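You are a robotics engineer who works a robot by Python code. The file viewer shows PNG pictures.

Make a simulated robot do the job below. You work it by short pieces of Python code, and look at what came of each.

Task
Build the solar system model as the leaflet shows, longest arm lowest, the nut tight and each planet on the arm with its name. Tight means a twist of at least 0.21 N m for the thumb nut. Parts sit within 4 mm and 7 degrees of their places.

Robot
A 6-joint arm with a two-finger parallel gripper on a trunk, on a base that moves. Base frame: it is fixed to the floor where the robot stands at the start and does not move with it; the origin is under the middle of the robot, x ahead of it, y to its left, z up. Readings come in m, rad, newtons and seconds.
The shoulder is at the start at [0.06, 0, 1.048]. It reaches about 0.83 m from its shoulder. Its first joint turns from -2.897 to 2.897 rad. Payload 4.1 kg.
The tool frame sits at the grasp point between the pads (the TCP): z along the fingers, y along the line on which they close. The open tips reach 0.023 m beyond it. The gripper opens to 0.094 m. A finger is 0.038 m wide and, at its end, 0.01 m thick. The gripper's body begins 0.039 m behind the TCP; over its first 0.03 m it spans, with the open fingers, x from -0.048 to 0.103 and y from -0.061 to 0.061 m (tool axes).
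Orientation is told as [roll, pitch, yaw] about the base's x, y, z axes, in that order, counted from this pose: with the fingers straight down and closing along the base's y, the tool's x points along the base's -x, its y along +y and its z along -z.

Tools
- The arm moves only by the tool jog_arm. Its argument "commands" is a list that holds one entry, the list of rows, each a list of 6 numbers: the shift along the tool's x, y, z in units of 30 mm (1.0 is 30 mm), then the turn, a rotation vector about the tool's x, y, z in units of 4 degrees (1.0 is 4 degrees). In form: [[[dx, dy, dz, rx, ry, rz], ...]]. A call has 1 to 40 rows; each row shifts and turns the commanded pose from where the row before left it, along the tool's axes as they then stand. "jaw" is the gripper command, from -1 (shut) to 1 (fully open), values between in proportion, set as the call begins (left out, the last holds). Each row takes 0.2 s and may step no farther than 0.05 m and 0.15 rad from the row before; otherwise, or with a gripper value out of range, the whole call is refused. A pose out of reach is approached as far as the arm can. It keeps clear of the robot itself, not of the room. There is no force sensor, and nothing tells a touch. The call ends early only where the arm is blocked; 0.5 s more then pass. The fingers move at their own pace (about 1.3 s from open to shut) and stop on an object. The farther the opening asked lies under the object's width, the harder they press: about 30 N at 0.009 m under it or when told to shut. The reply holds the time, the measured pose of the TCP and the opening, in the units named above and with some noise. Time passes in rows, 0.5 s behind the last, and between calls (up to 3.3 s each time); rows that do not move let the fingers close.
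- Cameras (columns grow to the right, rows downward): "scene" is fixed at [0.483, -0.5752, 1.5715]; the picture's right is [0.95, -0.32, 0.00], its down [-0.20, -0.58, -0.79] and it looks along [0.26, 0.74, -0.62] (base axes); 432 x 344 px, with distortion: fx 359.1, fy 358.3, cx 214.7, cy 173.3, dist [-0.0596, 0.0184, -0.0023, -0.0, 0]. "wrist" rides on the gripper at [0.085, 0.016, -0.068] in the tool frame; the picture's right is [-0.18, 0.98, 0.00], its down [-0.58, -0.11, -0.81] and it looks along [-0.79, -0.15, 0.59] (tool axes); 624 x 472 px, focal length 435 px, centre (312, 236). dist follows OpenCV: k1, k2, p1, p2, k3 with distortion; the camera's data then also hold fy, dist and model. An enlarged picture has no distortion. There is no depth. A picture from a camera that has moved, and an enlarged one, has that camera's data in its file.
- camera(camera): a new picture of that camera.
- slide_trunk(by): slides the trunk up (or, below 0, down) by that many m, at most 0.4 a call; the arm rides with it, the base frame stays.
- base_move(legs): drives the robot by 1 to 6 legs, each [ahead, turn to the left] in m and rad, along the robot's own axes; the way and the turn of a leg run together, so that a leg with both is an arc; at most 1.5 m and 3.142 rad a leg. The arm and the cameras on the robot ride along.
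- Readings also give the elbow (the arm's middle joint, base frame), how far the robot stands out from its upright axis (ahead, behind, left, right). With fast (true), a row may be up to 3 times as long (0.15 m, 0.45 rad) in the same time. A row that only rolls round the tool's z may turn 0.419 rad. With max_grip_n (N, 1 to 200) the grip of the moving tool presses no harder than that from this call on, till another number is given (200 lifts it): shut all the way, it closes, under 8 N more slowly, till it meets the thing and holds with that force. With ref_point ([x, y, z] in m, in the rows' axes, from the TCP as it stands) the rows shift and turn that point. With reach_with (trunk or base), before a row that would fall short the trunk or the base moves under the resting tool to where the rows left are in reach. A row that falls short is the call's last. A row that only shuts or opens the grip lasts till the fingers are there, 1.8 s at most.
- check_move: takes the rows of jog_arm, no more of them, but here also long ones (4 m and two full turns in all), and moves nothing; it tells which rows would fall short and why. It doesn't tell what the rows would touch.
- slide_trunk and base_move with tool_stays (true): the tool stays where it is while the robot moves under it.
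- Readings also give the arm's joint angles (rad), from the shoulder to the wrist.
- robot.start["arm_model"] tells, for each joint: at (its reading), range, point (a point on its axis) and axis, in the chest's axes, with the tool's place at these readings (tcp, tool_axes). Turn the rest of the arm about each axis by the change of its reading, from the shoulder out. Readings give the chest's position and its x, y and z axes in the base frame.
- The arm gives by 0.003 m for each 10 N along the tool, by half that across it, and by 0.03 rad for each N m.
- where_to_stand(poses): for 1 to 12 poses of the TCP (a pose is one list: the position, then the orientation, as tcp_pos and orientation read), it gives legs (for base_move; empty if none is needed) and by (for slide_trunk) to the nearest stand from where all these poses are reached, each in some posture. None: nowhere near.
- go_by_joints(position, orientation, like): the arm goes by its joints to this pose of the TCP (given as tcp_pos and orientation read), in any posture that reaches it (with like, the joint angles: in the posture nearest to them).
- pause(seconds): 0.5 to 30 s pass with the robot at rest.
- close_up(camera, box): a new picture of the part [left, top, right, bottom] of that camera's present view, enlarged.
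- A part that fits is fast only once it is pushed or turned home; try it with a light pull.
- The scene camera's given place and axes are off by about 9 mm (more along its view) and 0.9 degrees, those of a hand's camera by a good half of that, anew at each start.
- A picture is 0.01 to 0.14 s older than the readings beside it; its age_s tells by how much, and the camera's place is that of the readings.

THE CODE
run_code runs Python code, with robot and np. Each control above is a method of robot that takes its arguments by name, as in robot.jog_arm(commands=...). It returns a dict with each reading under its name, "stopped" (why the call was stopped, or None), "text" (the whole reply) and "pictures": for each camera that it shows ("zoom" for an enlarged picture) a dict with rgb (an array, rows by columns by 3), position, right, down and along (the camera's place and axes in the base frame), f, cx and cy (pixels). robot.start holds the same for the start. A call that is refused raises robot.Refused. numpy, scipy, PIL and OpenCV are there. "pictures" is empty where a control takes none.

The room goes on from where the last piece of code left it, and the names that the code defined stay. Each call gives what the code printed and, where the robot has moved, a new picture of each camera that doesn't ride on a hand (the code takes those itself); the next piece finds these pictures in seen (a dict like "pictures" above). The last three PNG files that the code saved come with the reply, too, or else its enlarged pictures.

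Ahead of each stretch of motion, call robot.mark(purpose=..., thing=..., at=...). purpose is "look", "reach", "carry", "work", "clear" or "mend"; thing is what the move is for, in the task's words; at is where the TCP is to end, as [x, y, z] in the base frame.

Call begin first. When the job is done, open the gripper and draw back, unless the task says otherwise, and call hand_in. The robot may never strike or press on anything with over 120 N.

Request:
begin()

```text
The code runs in /workdir/runs/start0.
time: 0.0
tcp_pos: [0.3968, -0.155, 1.0815]
orientation: [0.0, -0.001, 0.0]
opening: 0.0939
joint angles: [0.435, 0.038, 0.0, 1.937, 0.0, 1.168, -0.435]
elbow: [0.1075, -0.0221, 1.3571]
trunk travel left (down, up): [-0.478, 0.112]
robot x, y, heading: [-0.0012, 0.0004, -0.001]
stands out: [0.448, 0.255, 0.282, 0.268]
chest position: [-0.0, -0.0001, 1.0477]
chest axes: [[1.0, 0.0, 0.0], [0.0, 1.0, 0.0], [0.0, 0.0, 1.0]]
at 0 s; pictures: scene
```

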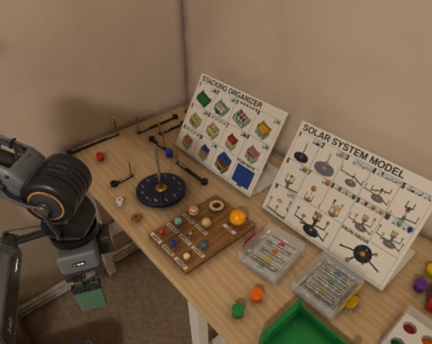

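```python
import json
from PIL import Image
print({k:v for k,v in robot.start.items() if k not in('pictures',)})
def save(p,name,scale=1):
    im=Image.fromarray(np.asarray(p['rgb']).astype('uint8'))
    if scale!=1: im=im.resize((int(im.width*scale),int(im.height*scale)),Image.LANCZOS)
    im.save(name)
r=robot.close_up(camera='scene',box=[255,115,432,295])
print(r['text'])
p=r['pictures']['zoom']; print({k:v for k,v in p.items() if k!='rgb'}, p['rgb'].shape)
save(p,'leaflet.png')
r=robot.close_up(camera='scene',box=[55,100,265,280]); save(r['pictures']['zoom'],'parts.png')
r=robot.camera(camera='wrist'); save(r['pictures']['wrist'],'w.png'); print(r['text'])
```

```text
{'stopped': None, 'text': 'time: 0.0\ntcp_pos: [0.3968, -0.155, 1.0815]\norientation: [0.0, -0.001, 0.0]\nopening: 0.0939\njoint angles: [0.435, 0.038, 0.0, 1.937, 0.0, 1.168, -0.435]\nelbow: [0.1075, -0.0221, 1.3571]\ntrunk travel left (down, up): [-0.478, 0.112]\nrobot x, y, heading: [-0.0012, 0.0004, -0.001]\nstands out: [0.448, 0.255, 0.282, 0.268]\nchest position: [-0.0, -0.0001, 1.0477]\nchest axes: [[1.0, 0.0, 0.0], [0.0, 1.0, 0.0], [0.0, 0.0, 1.0]]', 'time': 0.0, 'tcp_pos': [0.3968, -0.155, 1.0815], 'orientation': [0.0, -0.001, 0.0], 'opening': 0.0939, 'joint angles': [0.435, 0.038, 0.0, 1.937, 0.0, 1.168, -0.435], 'elbow': [0.1075, -0.0221, 1.3571], 'trunk travel left (down, up)': [-0.478, 0.112], 'robot x, y, heading': [-0.0012, 0.0004, -0.001], 'stands out': [0.448, 0.255, 0.282, 0.268], 'chest position': [-0.0, -0.0001, 1.0477], 'chest axes': [[1.0, 0.0, 0.0], [0.0, 1.0, 0.0], [0.0, 0.0, 1.0]], 'arm_model': {'at': [0.43441, 0.03805, 0.0, 1.93662, 0.0, 1.16693, -0.43441], 'range': [[-2.86234, 2.86234], [-1.46608, 2.05949], [0.0, 0.0], [0.03491, 2.56563], [-2.86234, 2.86234], [-2.00713, 2.00713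], [-3.00197, 3.00197]], 'point': [[0.06, 0.0, -0.1608], [0.06, 0.0, 0.0001], [0.0632, -0.0015, 0.0936], [0.1036, -0.0203, 0.3106], [0.2064, -0.068, 0.3016], [0.3975, -0.1566, 0.2116], [0.3975, -0.1566, 0.1416]], 'axis': [[0.0, 0.0, -1.0], [0.421, 0.9071, 0.0], [0.0, 0.0, 0.0], [0.421, 0.9071, 0.0], [0.8341, -0.3871, -0.393], [0.4209, 0.9071, 0.0], [-0.0001, 0.0, -1.0]], 'slides': [False, False, False, False, False, False, False], 'tcp': [0.3975, -0.1566, 0.0346], 'tool_axes': [[-1.0, 0.0, 0.0001], [0.0, 1.0, 0.0], [-0.0001, 0.0, -1.0]]}}
1.85 times; it has an f, cx and cy of its own
{'position': array([ 0.483 , -0.5752,  1.5715]), 'right': array([ 0.9458, -0.3248,  0.    ]), 'down': array([-0.2004, -0.5834, -0.787 ]), 'along': array([ 0.2556,  0.7444, -0.6169]), 'f': 665.4, 'cx': 10.6, 'cy': 109.9, 'age_s': 0.045} (343, 432, 3)
taken
at 0 s; pictures: leaflet.png, parts.png, w.png
```

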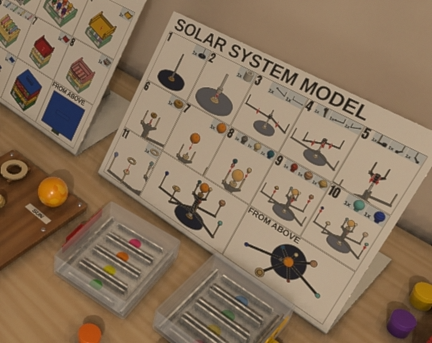

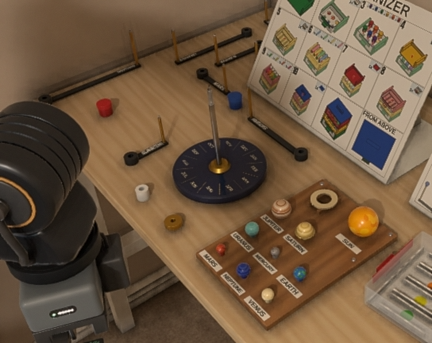

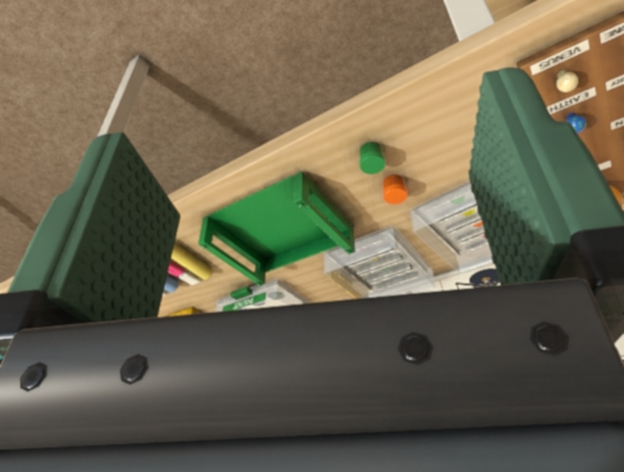

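```python
def zoom(box,name=None,cam='scene',scale=2):
    r=robot.close_up(camera=cam,box=[float(b) for b in box]); p=r['pictures']['zoom']
    if name: save(p,name,scale)
    return p
z1=zoom([280,125,352,182],'z1.png',scale=2.5)
z2=zoom([340,150,412,207],'z2.png',scale=2.5)
z3=zoom([265,165,337,222],'z3.png',scale=2.5)
```

```text
at 0 s; pictures: z1.png, z2.png, z3.png
```

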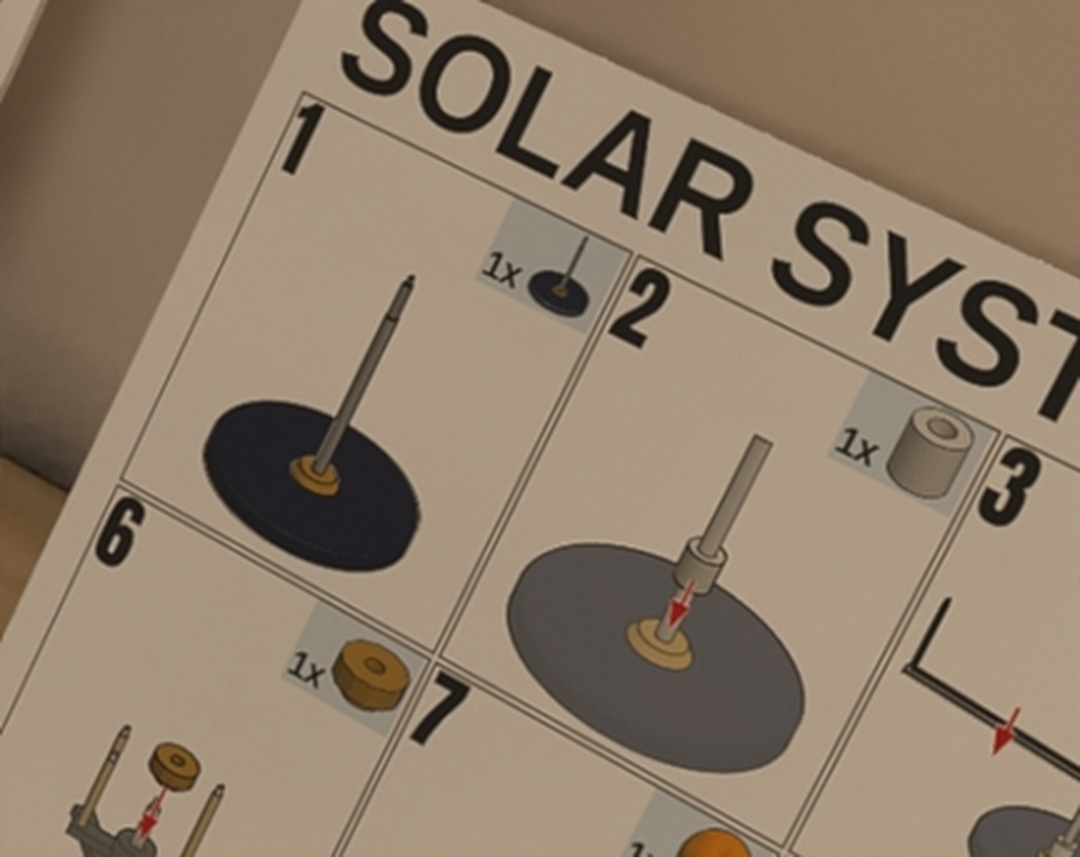

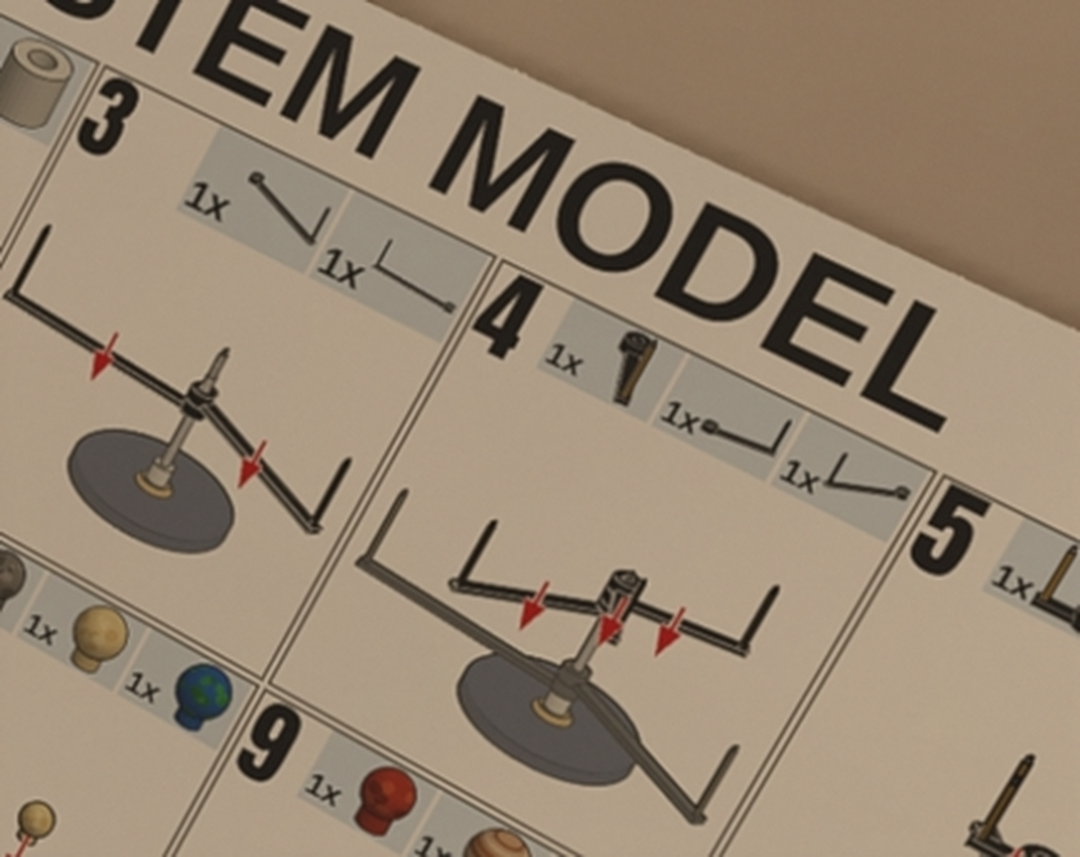

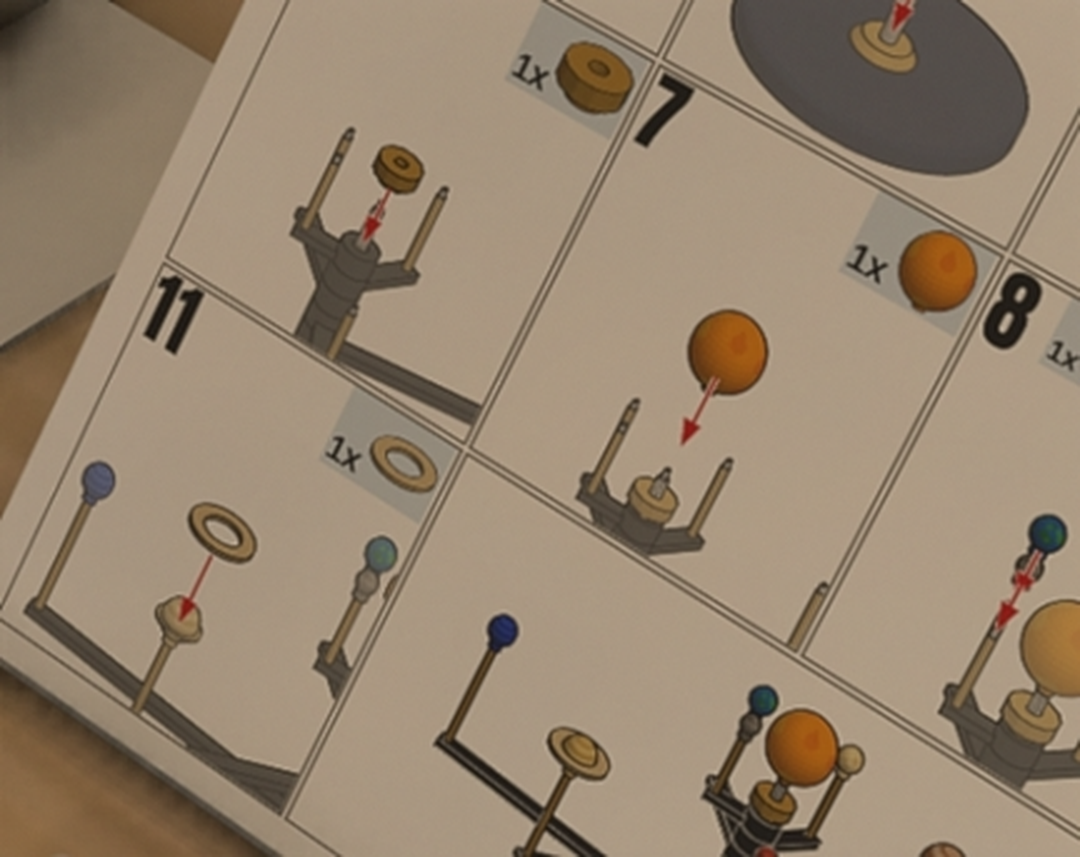

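```python
z1=zoom([315,180,387,237],'z1.png',scale=2.5)
z2=zoom([360,180,432,255],'z2.png',scale=2.5)
z3=zoom([285,205,385,280],'z3.png',scale=2.5)
```

```text
at 0 s; pictures: z1.png, z2.png, z3.png
```

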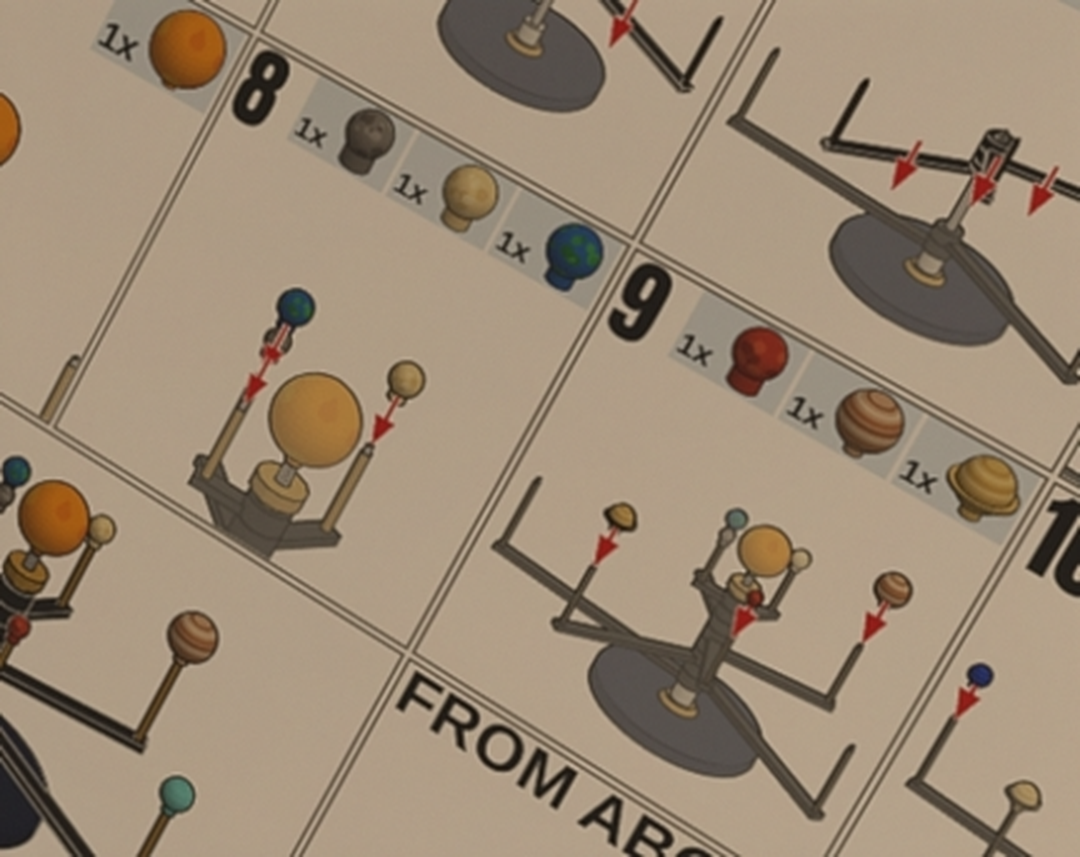

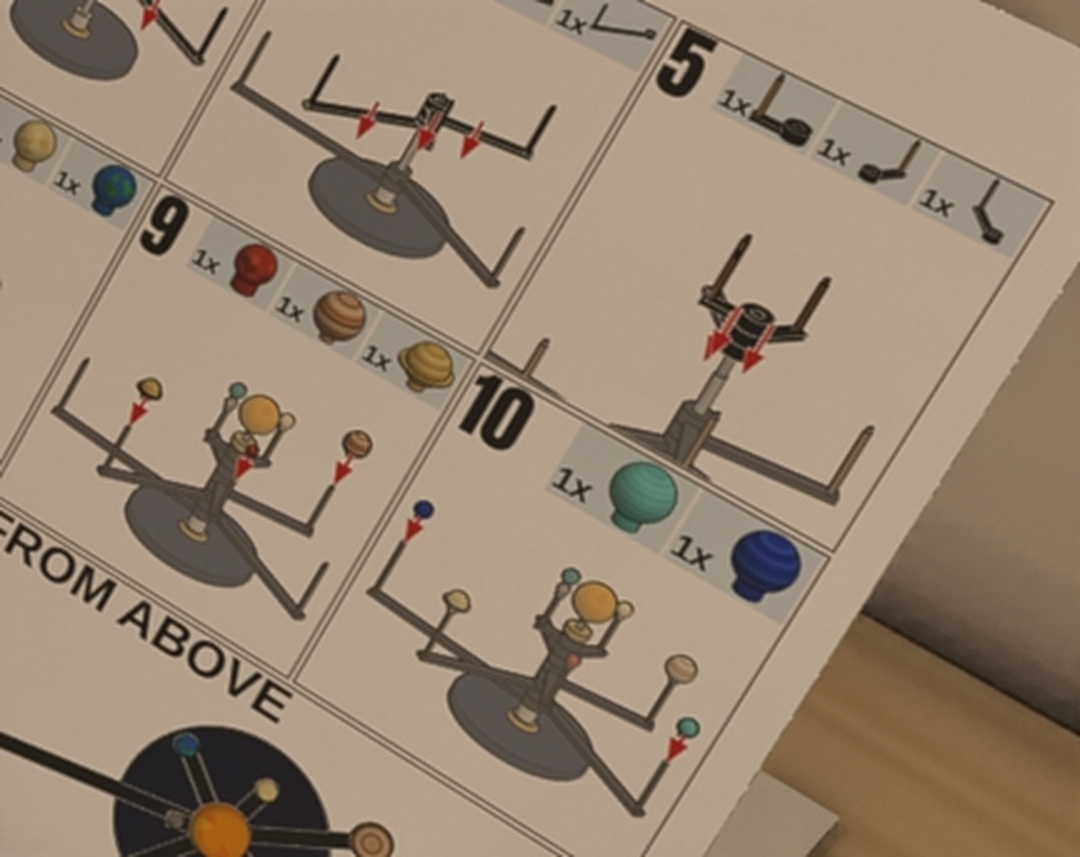

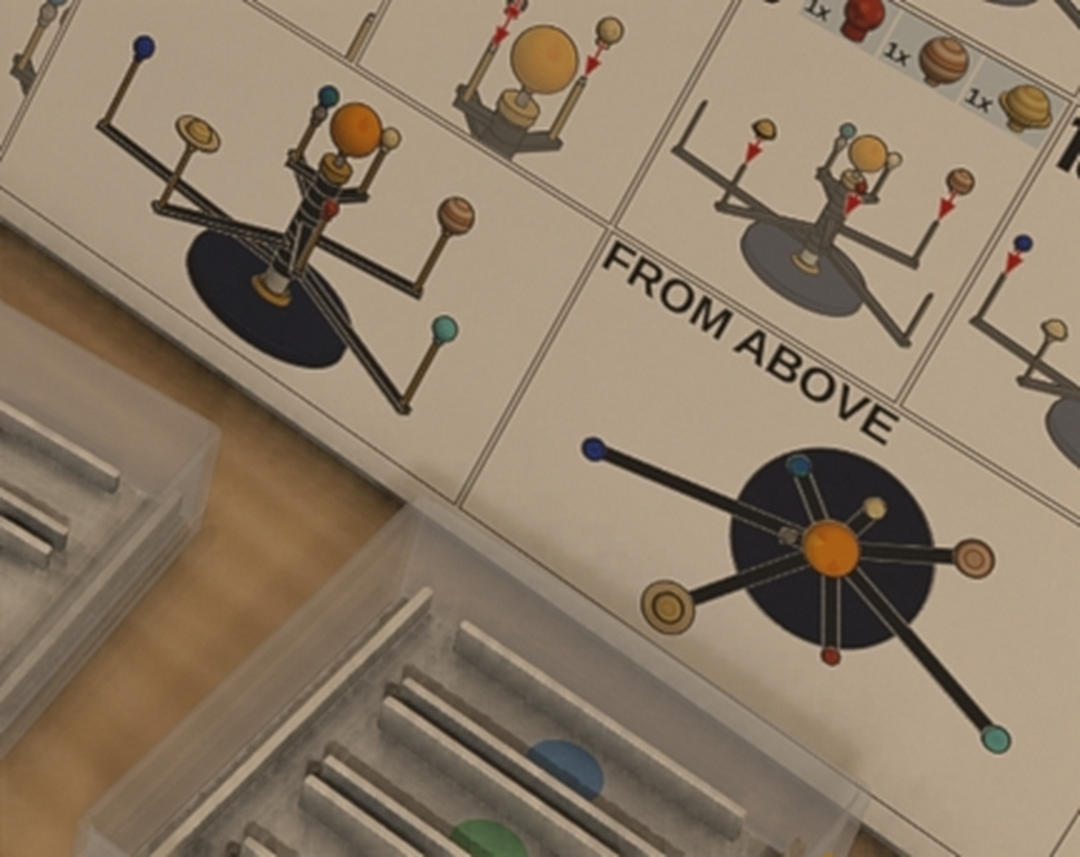

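```python
z1=zoom([60,108,132,175],'z1.png',scale=2.5)
z2=zoom([125,105,197,162],'z2.png',scale=2.5)
z3=zoom([140,140,215,200],'z3.png',scale=2.5)
```

```text
at 0 s; pictures: z1.png, z2.png, z3.png
```

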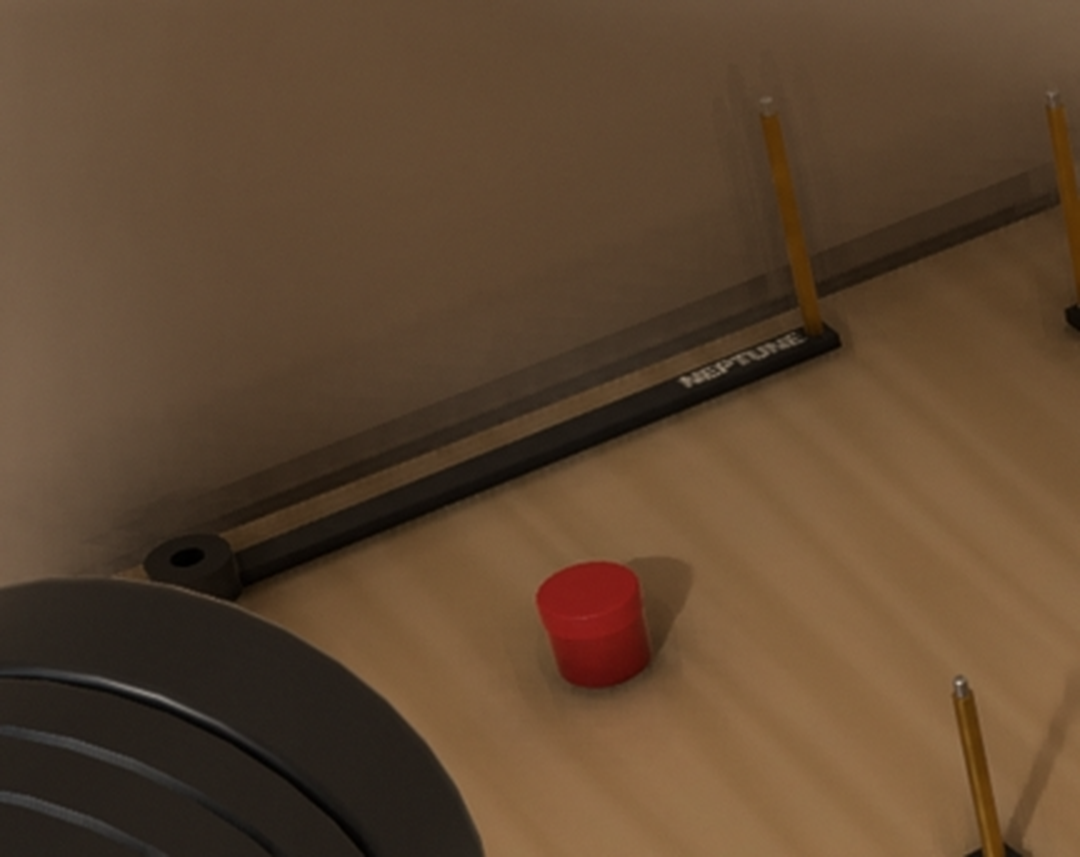

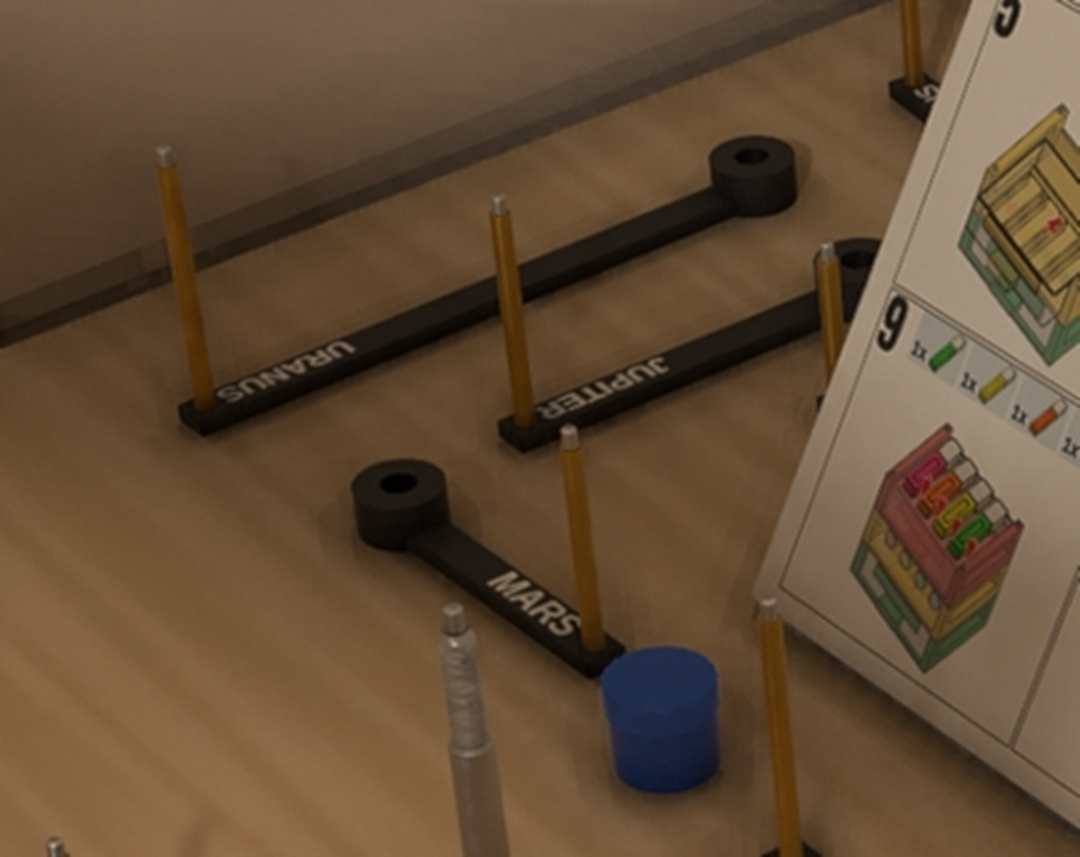

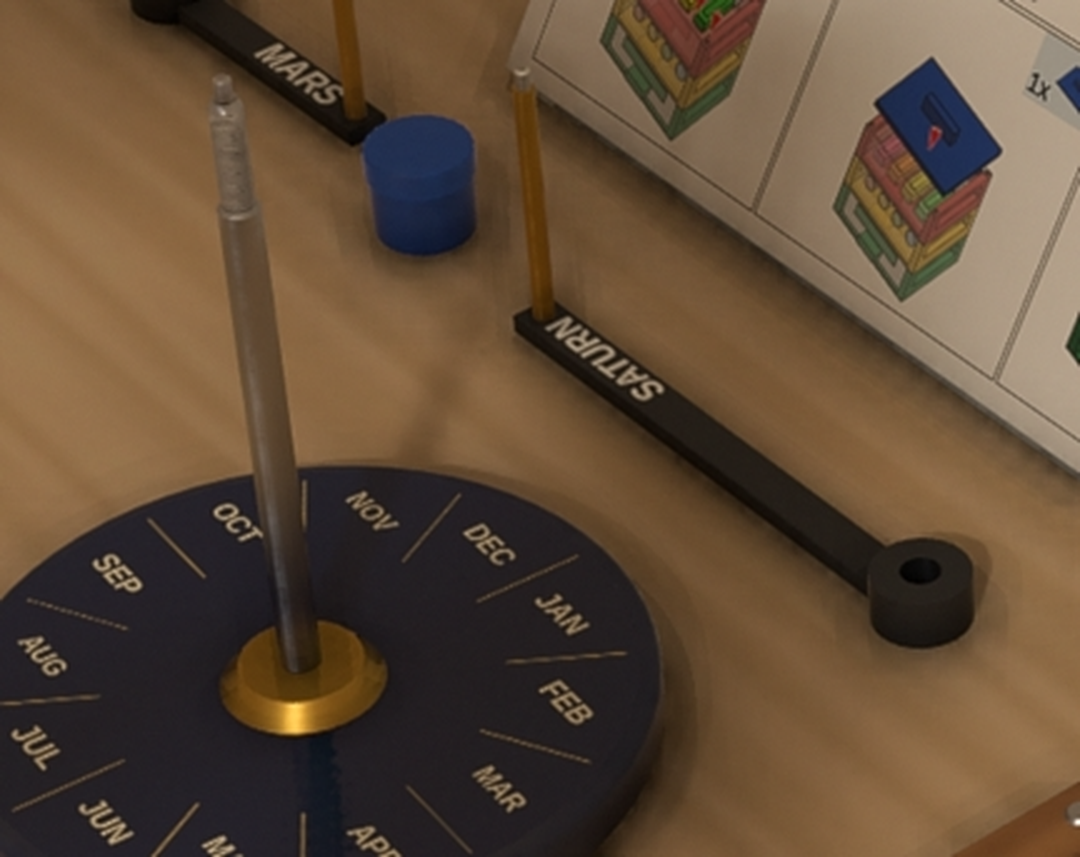

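```python
z1=zoom([102,165,174,228],'z1.png',scale=2.5)
z2=zoom([145,208,217,278],'z2.png',scale=2.5)
z3=zoom([180,190,260,255],'z3.png',scale=2.5)
```

```text
at 0 s; pictures: z1.png, z2.png, z3.png
```

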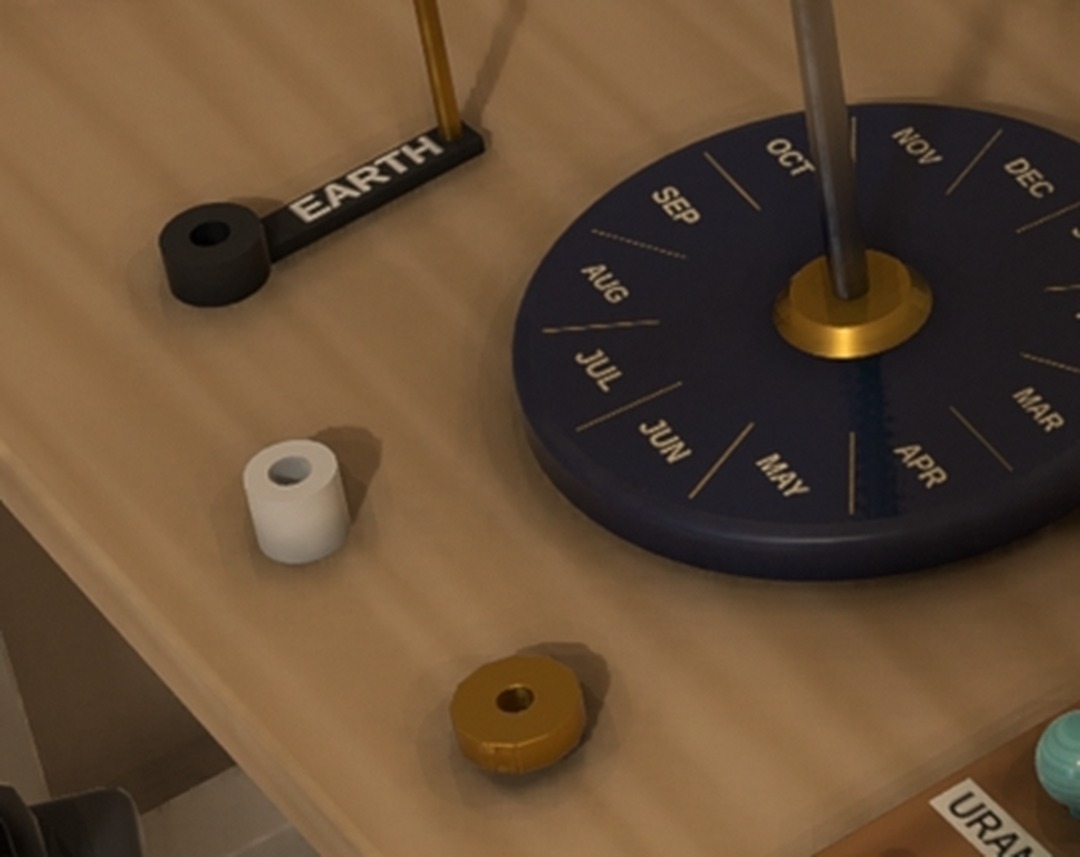

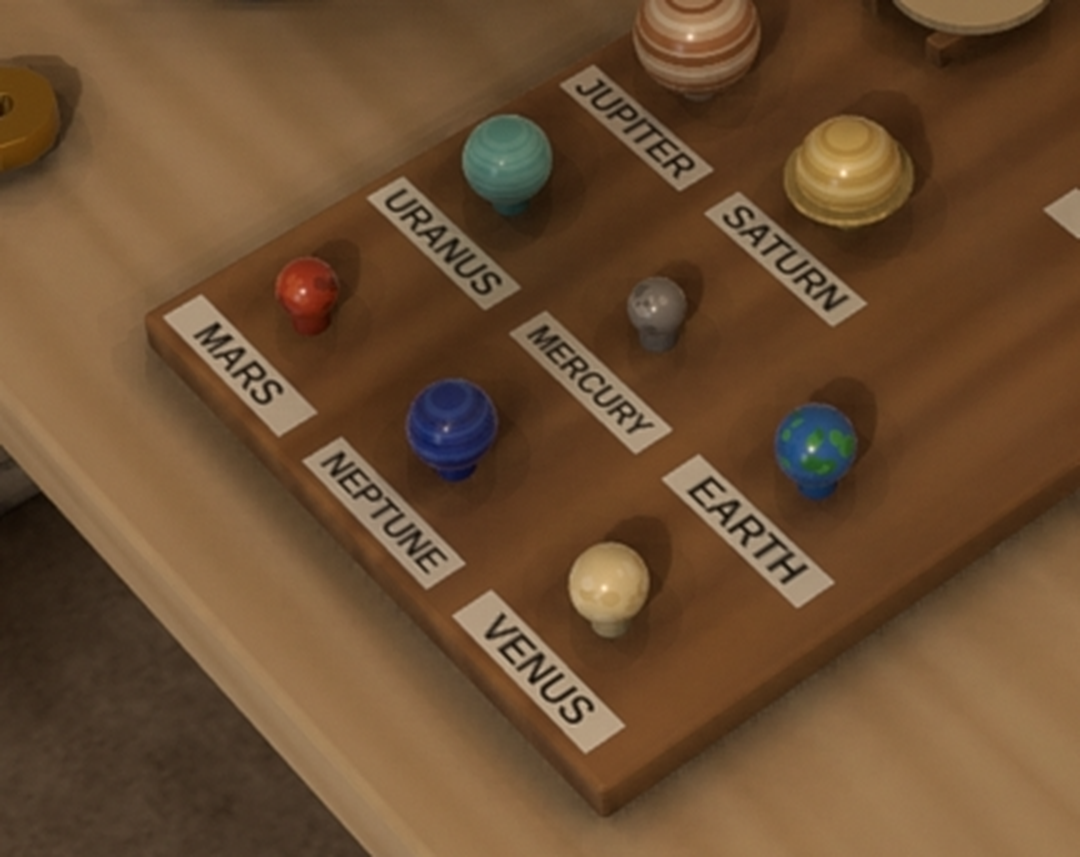

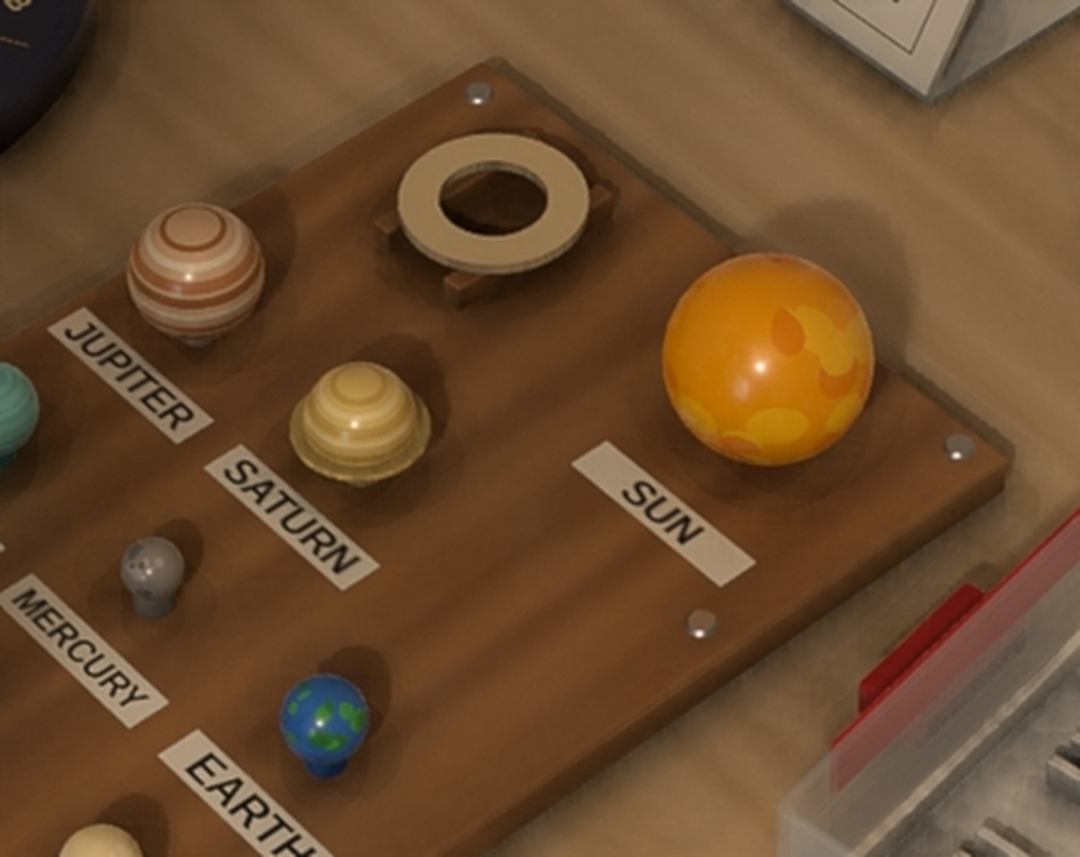

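```python
import cv2
from scipy.spatial.transform import Rotation as Rot
def ray(p,u,v):
    if 'dist' in p and p.get('dist') is not None:
        K=np.array([[p['f'],0,p['cx']],[0,p.get('fy',p['f']),p['cy']],[0,0,1]])
        xy=cv2.undistortPoints(np.array([[[u,v]]],float),K,np.array(p['dist'],float))[0,0]
    else: xy=((u-p['cx'])/p['f'],(v-p['cy'])/p['f'])
    d=np.array(p['along'])+xy[0]*np.array(p['right'])+xy[1]*np.array(p['down'])
    return np.array(p['position'],float),d/np.linalg.norm(d)
def onz(p,u,v,z):
    o,d=ray(p,u,v); return o+d*(z-o[2])/d[2]
def tri(rays):
    A=np.zeros((3,3));b=np.zeros(3)
    for o,d in rays:
        M=np.eye(3)-np.outer(d,d);A+=M;b+=M@o
    x=np.linalg.solve(A,b)
    return x,[float(np.linalg.norm(np.cross(x-o,d))) for o,d in rays]
def proj(p,X):
    d=np.array(X)-np.array(p['position']);z=d@np.array(p['along'])
    x=d@np.array(p['right'])/z;y=d@np.array(p['down'])/z
    if p.get('dist') is not None:
        k1,k2,p1,p2,k3=p['dist'];r2=x*x+y*y;k=1+k1*r2+k2*r2*r2+k3*r2**3
        x,y=x*k+2*p1*x*y+p2*(r2+2*x*x),y*k+p1*(r2+2*y*y)+2*p2*x*y
        return np.array([p['cx']+p['f']*x,p['cy']+p.get('fy',p['f'])*y])
    return np.array([p['cx']+p['f']*x,p['cy']+p['f']*y])
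np.set_printoptions(precision=4,suppress=True)
S0=robot.camera(camera='scene')['pictures']['scene']; print({k:v for k,v in S0.items() if k!='rgb'})
W0=robot.camera(camera='wrist')['pictures']['wrist']; print({k:v for k,v in W0.items() if k!='rgb'})
wz=zoom([500,20,624,150],'a.png',cam='wrist',scale=1.5); print({k:v for k,v in wz.items() if k!='rgb'},wz['rgb'].shape)
wz2=zoom([330,120,450,220],'b.png',cam='wrist',scale=1.5)
sz=zoom([215,275,287,332],'c.png',scale=2.5)
print({k:v for k,v in z2.items() if k!='rgb'},z2['rgb'].shape)
```

```text
{'position': array([ 0.483 , -0.5752,  1.5715]), 'right': array([ 0.9458, -0.3248,  0.    ]), 'down': array([-0.2004, -0.5834, -0.787 ]), 'along': array([ 0.2556,  0.7444, -0.6169]), 'f': 359.1, 'cx': 214.7, 'cy': 173.3, 'fy': 358.3, 'dist': array([-0.0596,  0.0184, -0.0023, -0.    ,  0.    ]), 'model': 'radial', 'age_s': 0.045}
{'position': array([ 0.3104, -0.1388,  1.151 ]), 'right': array([ 0.1841,  0.9829, -0.0004]), 'down': array([ 0.5815, -0.1087,  0.8062]), 'along': array([ 0.7924, -0.1486, -0.5917]), 'f': 434.8, 'cx': 312.0, 'cy': 236.0, 'age_s': 0.043}
{'position': array([ 0.3104, -0.1388,  1.151 ]), 'right': array([ 0.1841,  0.9829, -0.0004]), 'down': array([ 0.5815, -0.1087,  0.8062]), 'along': array([ 0.7924, -0.1486, -0.5917]), 'f': 1578.7, 'cx': -508.8, 'cy': 784.2, 'age_s': 0.043} (472, 624, 3)
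{'position': array([ 0.483 , -0.5752,  1.5715]), 'right': array([ 0.9458, -0.3248,  0.    ]), 'down': array([-0.2004, -0.5834, -0.787 ]), 'along': array([ 0.2556,  0.7444, -0.6169]), 'f': 1733.9, 'cx': 380.0, 'cy': -168.4, 'age_s': 0.045} (343, 432, 3)
at 0 s; pictures: a.png, b.png, c.png
```

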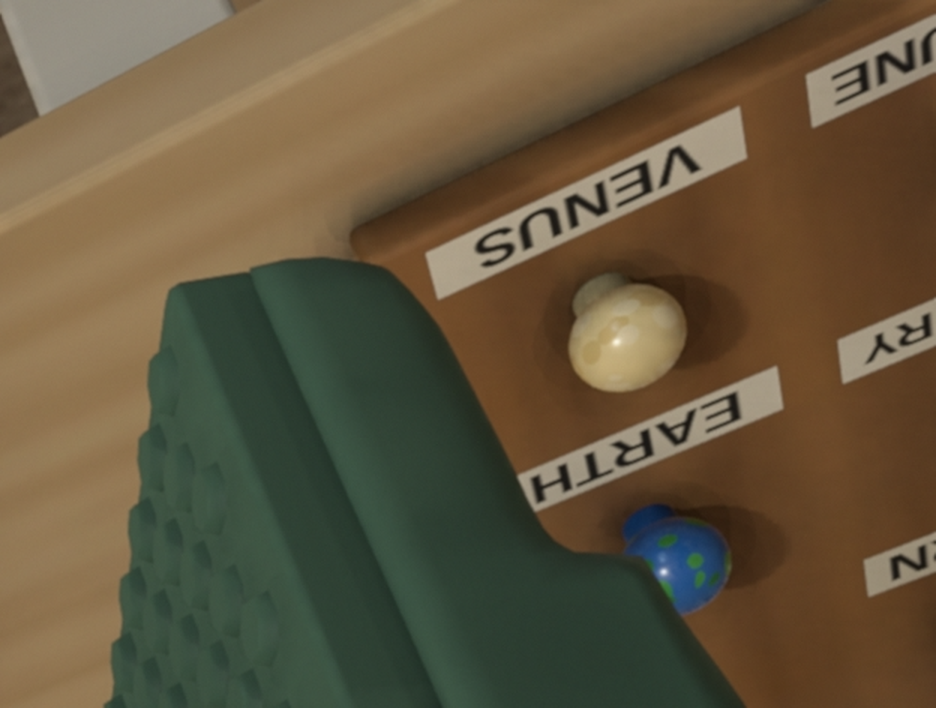

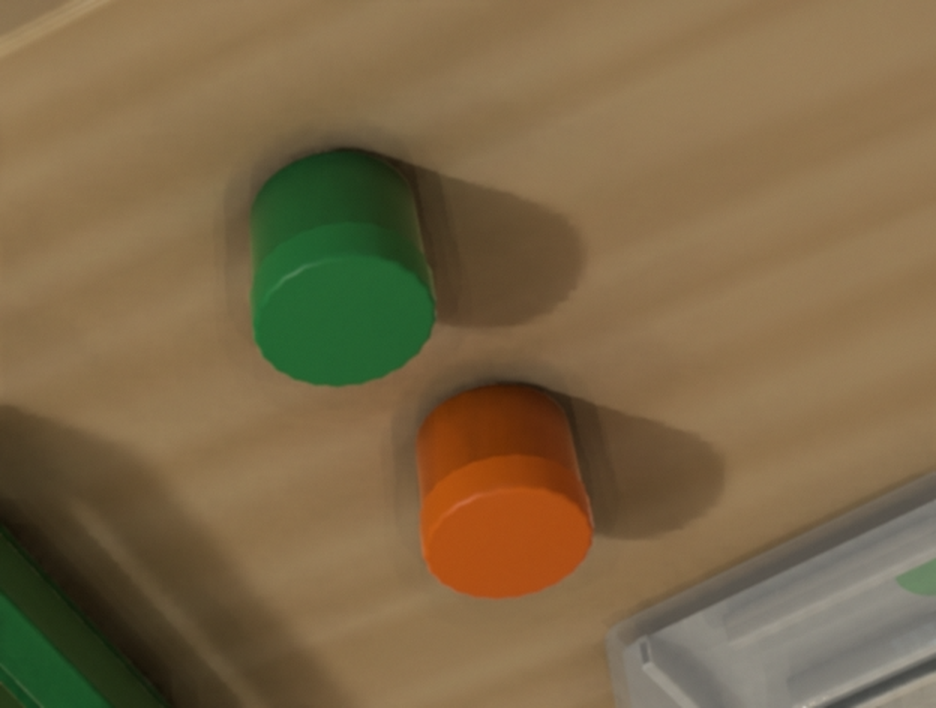

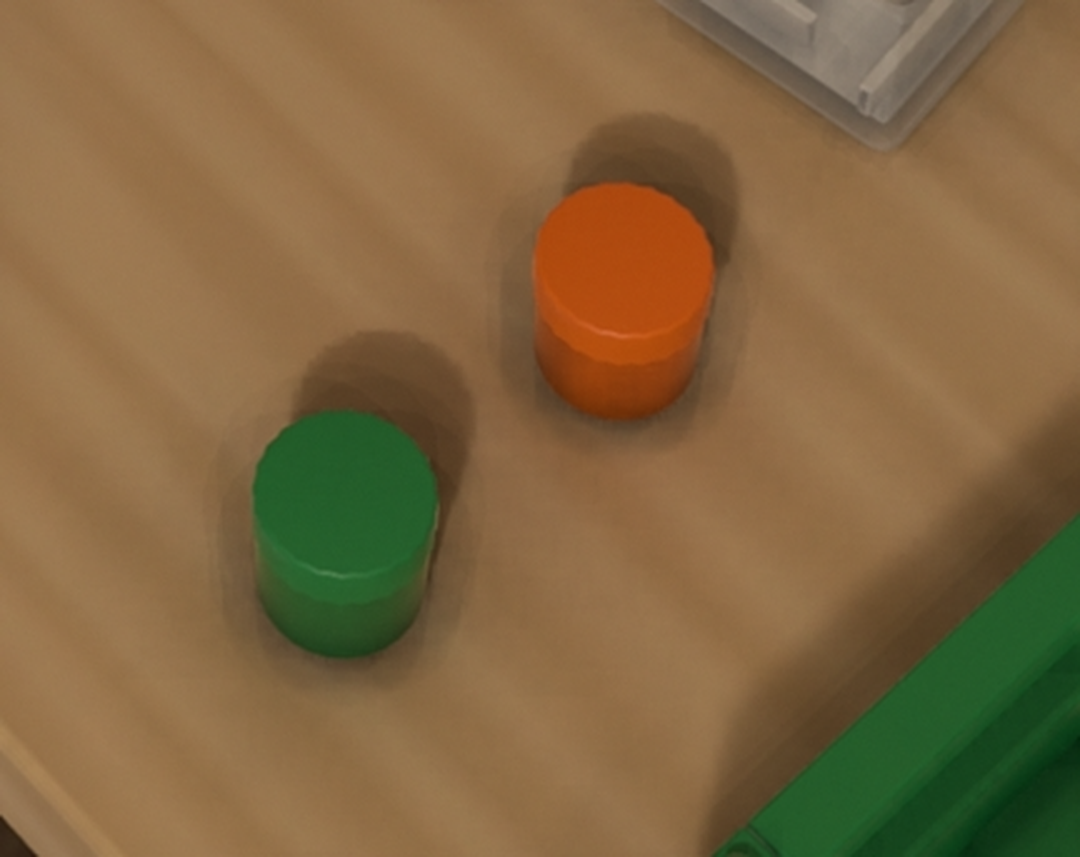

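```python
def R(p,u,v,s): return ray(p,u/s,v/s)
for n,a,b in [('green',R(wz2,343,320,1.5),R(sz,346,493,2.5)),('orange',R(wz2,507,542,1.5),R(sz,623,259,2.5)),
 ('venus',R(wz,628,337,1.5),R(z2,609,582,2.5)),('earth',R(wz,677,565,1.5),R(z2,816,444,2.5)),
 ('lab1',R(wz,426,253,1.5),R(z2,587,751,2.5)),('lab2',R(wz,740,106,1.5),R(z2,454,615,2.5)),('lab3',R(wz,778,367,1.5),R(z2,663,479,2.5)),('lab4',R(wz,806,76,1.5),R(z2,428,588,2.5)),('lab5',R(wz,865,560,1.5),R(z2,835,325,2.5))]:
    print(n,tri([a,b]))
```

```text
green (array([ 0.6947, -0.1356,  0.7672]), [0.0003303842907372633, 0.00033038429073734444])
orange (array([ 0.7573, -0.1099,  0.7677]), [8.017054815347793e-05, 8.017054815347748e-05])
venus (array([0.6199, 0.0695, 0.76  ]), [0.00012605510717862781, 0.00012605510717866517])
earth (array([0.6785, 0.0939, 0.7603]), [0.00030541392946457224, 0.00030541392946464255])
lab1 (array([0.6043, 0.0344, 0.7469]), [0.00046039886843280304, 0.0004603988684327388])
lab2 (array([0.5851, 0.0841, 0.7447]), [0.00013461797915205017, 0.00013461797915200588])
lab3 (array([0.6433, 0.1075, 0.7459]), [0.0003690627238214914, 0.0003690627238214493])
lab4 (array([0.5811, 0.0938, 0.7449]), [0.00014392070180701034, 0.00014392070180687273])
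lab5 (array([0.6983, 0.1417, 0.7455]), [0.00033602222252146306, 0.0003360222225215103])
at 0 s; pictures: none, as the robot has not moved
```

```python
ZT=0.735
zA=zoom([60,108,132,175]); zB=zoom([125,105,197,162]); zC=zoom([140,140,215,200]); zD=zoom([102,165,174,228]); zE=zoom([145,208,217,278]); zF=zoom([180,190,260,255])
def Z(p,u,v,z,s=2.5): return onz(p,u/s,v/s,z)
def height(p,u,v,xy,s=2.5):
    o,d=ray(p,u/s,v/s); t=((np.array(xy[:2])-o[:2])@d[:2])/(d[:2]@d[:2]); return o+d*t
pts={'nep_hub':Z(zA,188,555,ZT+.014),'nep_post':Z(zA,815,332,ZT+.006),'red':Z(zA,590,592,ZT+.03),
'ura_hub':Z(zB,752,157,ZT+.014),'ura_post':Z(zB,205,405,ZT+.006),'jup_hub':Z(zB,858,260,ZT+.014),'jup_post':Z(zB,525,423,ZT+.006),
'mars_hub':Z(zB,398,483,ZT+.014),'mars_post':Z(zB,593,647,ZT+.006),'blue':Z(zB,660,680,ZT+.03),'ven_post':Z(zB,914,82,ZT+.006),
'sat_hub':Z(zC,920,570,ZT+.014),'sat_post':Z(zC,544,316,ZT+.006),'ear_hub':Z(zD,210,234,ZT+.014),'ear_post':Z(zD,451,137,ZT+.006),
'spacer':Z(zD,290,470,ZT+.022),'nut':Z(zD,515,698,ZT+.010),'shaft':Z(zD,849,290,ZT+.022),
'leaf_l':Z(zB,755,605,ZT),'leaf_r':Z(zF,930,98,ZT),'edge1':Z(zD,0,470,ZT),'edge2':Z(zE,400,857,ZT),'wall1':Z(zA,115,575,ZT),'wall2':Z(zB,880,3,ZT)}
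for k,v in pts.items(): print(k,v)
for n in['nep','ura','jup','sat','mars','ear']:
    d=pts[n+'_post']-pts[n+'_hub']; print(n,np.linalg.norm(d[:2]),np.degrees(np.arctan2(d[1],d[0])))
print('shaft top',height(zC,222,80,pts['shaft']),'shoulder',height(zC,239,212,pts['shaft']),height(zC,225,100,pts['shaft']))
print('nep top',height(zA,767,102,pts['nep_post']),'ura',height(zB,165,150,pts['ura_post']),height(zB,499,200,pts['jup_post']),height(zB,569,428,pts['mars_post']),height(zC,520,71,pts['sat_post']))
big=zoom([40,60,432,344])
# plan view
def plan(p,z,x0,x1,y0,y1,res=0.001):
    xs=np.arange(x1,x0,-res); ys=np.arange(y1,y0,-res)
    X,Y=np.meshgrid(xs,ys,indexing='ij'); P=np.stack([X,Y,np.full_like(X,z)],-1)-p['position']
    zz=P@p['along']; u=p['cx']+p['f']*(P@p['right'])/zz; v=p['cy']+p['f']*(P@p['down'])/zz
    return cv2.remap(np.asarray(p['rgb']).astype('uint8'),(u-.5).astype('f4'),(v-.5).astype('f4'),cv2.INTER_LINEAR)
im=plan(big,ZT,0.2,1.3,-0.4,1.0,0.00125)
mid=zoom([55,70,290,280]); im2=plan(mid,ZT,0.2,1.3,-0.4,1.0,0.00125); m=im2.sum(-1)>0; im[m]=im2[m]
for x in np.arange(0.2,1.31,.1):
    r_=int((1.3-x)/.00125); cv2.line(im,(0,r_),(im.shape[1],r_),(255,255,255),1); cv2.putText(im,'%.1f'%x,(2,r_-2),0,.5,(255,255,0))
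for y in np.arange(-.4,1.01,.1):
    c_=int((1.0-y)/.00125); cv2.line(im,(c_,0),(c_,im.shape[0]),(255,255,255),1); cv2.putText(im,'%.1f'%y,(c_+2,12),0,.5,(255,255,0))
Image.fromarray(im).save('plan.png')
zoom([170,60,300,205],'b.png',scale=2.5)
```

```text
nep_hub [0.3084 0.7469 0.749 ]
nep_post [0.5142 0.8318 0.741 ]
red [0.429  0.6596 0.765 ]
ura_hub [0.7915 0.8952 0.749 ]
ura_post [0.6057 0.8164 0.741 ]
jup_hub [0.8064 0.8223 0.749 ]
jup_post [0.6928 0.7758 0.741 ]
mars_hub [0.6496 0.7427 0.749 ]
mars_post [0.6859 0.6545 0.741 ]
blue [0.6934 0.5978 0.765 ]
ven_post [0.8562 0.9408 0.741 ]
sat_hub [0.7747 0.3925 0.749 ]
sat_post [0.7133 0.5408 0.741 ]
ear_hub [0.4609 0.4858 0.749 ]
ear_post [0.5285 0.5173 0.741 ]
spacer [0.4694 0.375  0.757 ]
nut [0.51   0.2894 0.745 ]
shaft [0.6159 0.3981 0.757 ]
leaf_l [0.7351 0.6692 0.735 ]
leaf_r [0.901  0.2653 0.735 ]
edge1 [0.3989 0.4248 0.735 ]
edge2 [0.5584 0.0294 0.735 ]
wall1 [0.283  0.7651 0.735 ]
wall2 [0.8627 1.0089 0.735 ]
nep 0.22257852202921605 22.425042628018314
ura 0.20179117128449053 -157.00174779085808
jup 0.12277165497689242 -157.73733174420457
sat 0.1604800998379184 112.49241454356084
mars 0.0953586515647881 -67.65498676690977
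ear 0.0745343873863006 25.02277580467082
shaft top [0.6144 0.3983 0.9298] shoulder [0.6146 0.3983 0.8933] [0.6146 0.3983 0.9243]
nep top [0.5133 0.8318 0.8308] ura [0.6054 0.8164 0.8257] [0.6924 0.7759 0.8152] [0.6856 0.6545 0.8117] [0.7121 0.541  0.8216]
at 0 s; pictures: plan.png, b.png
```

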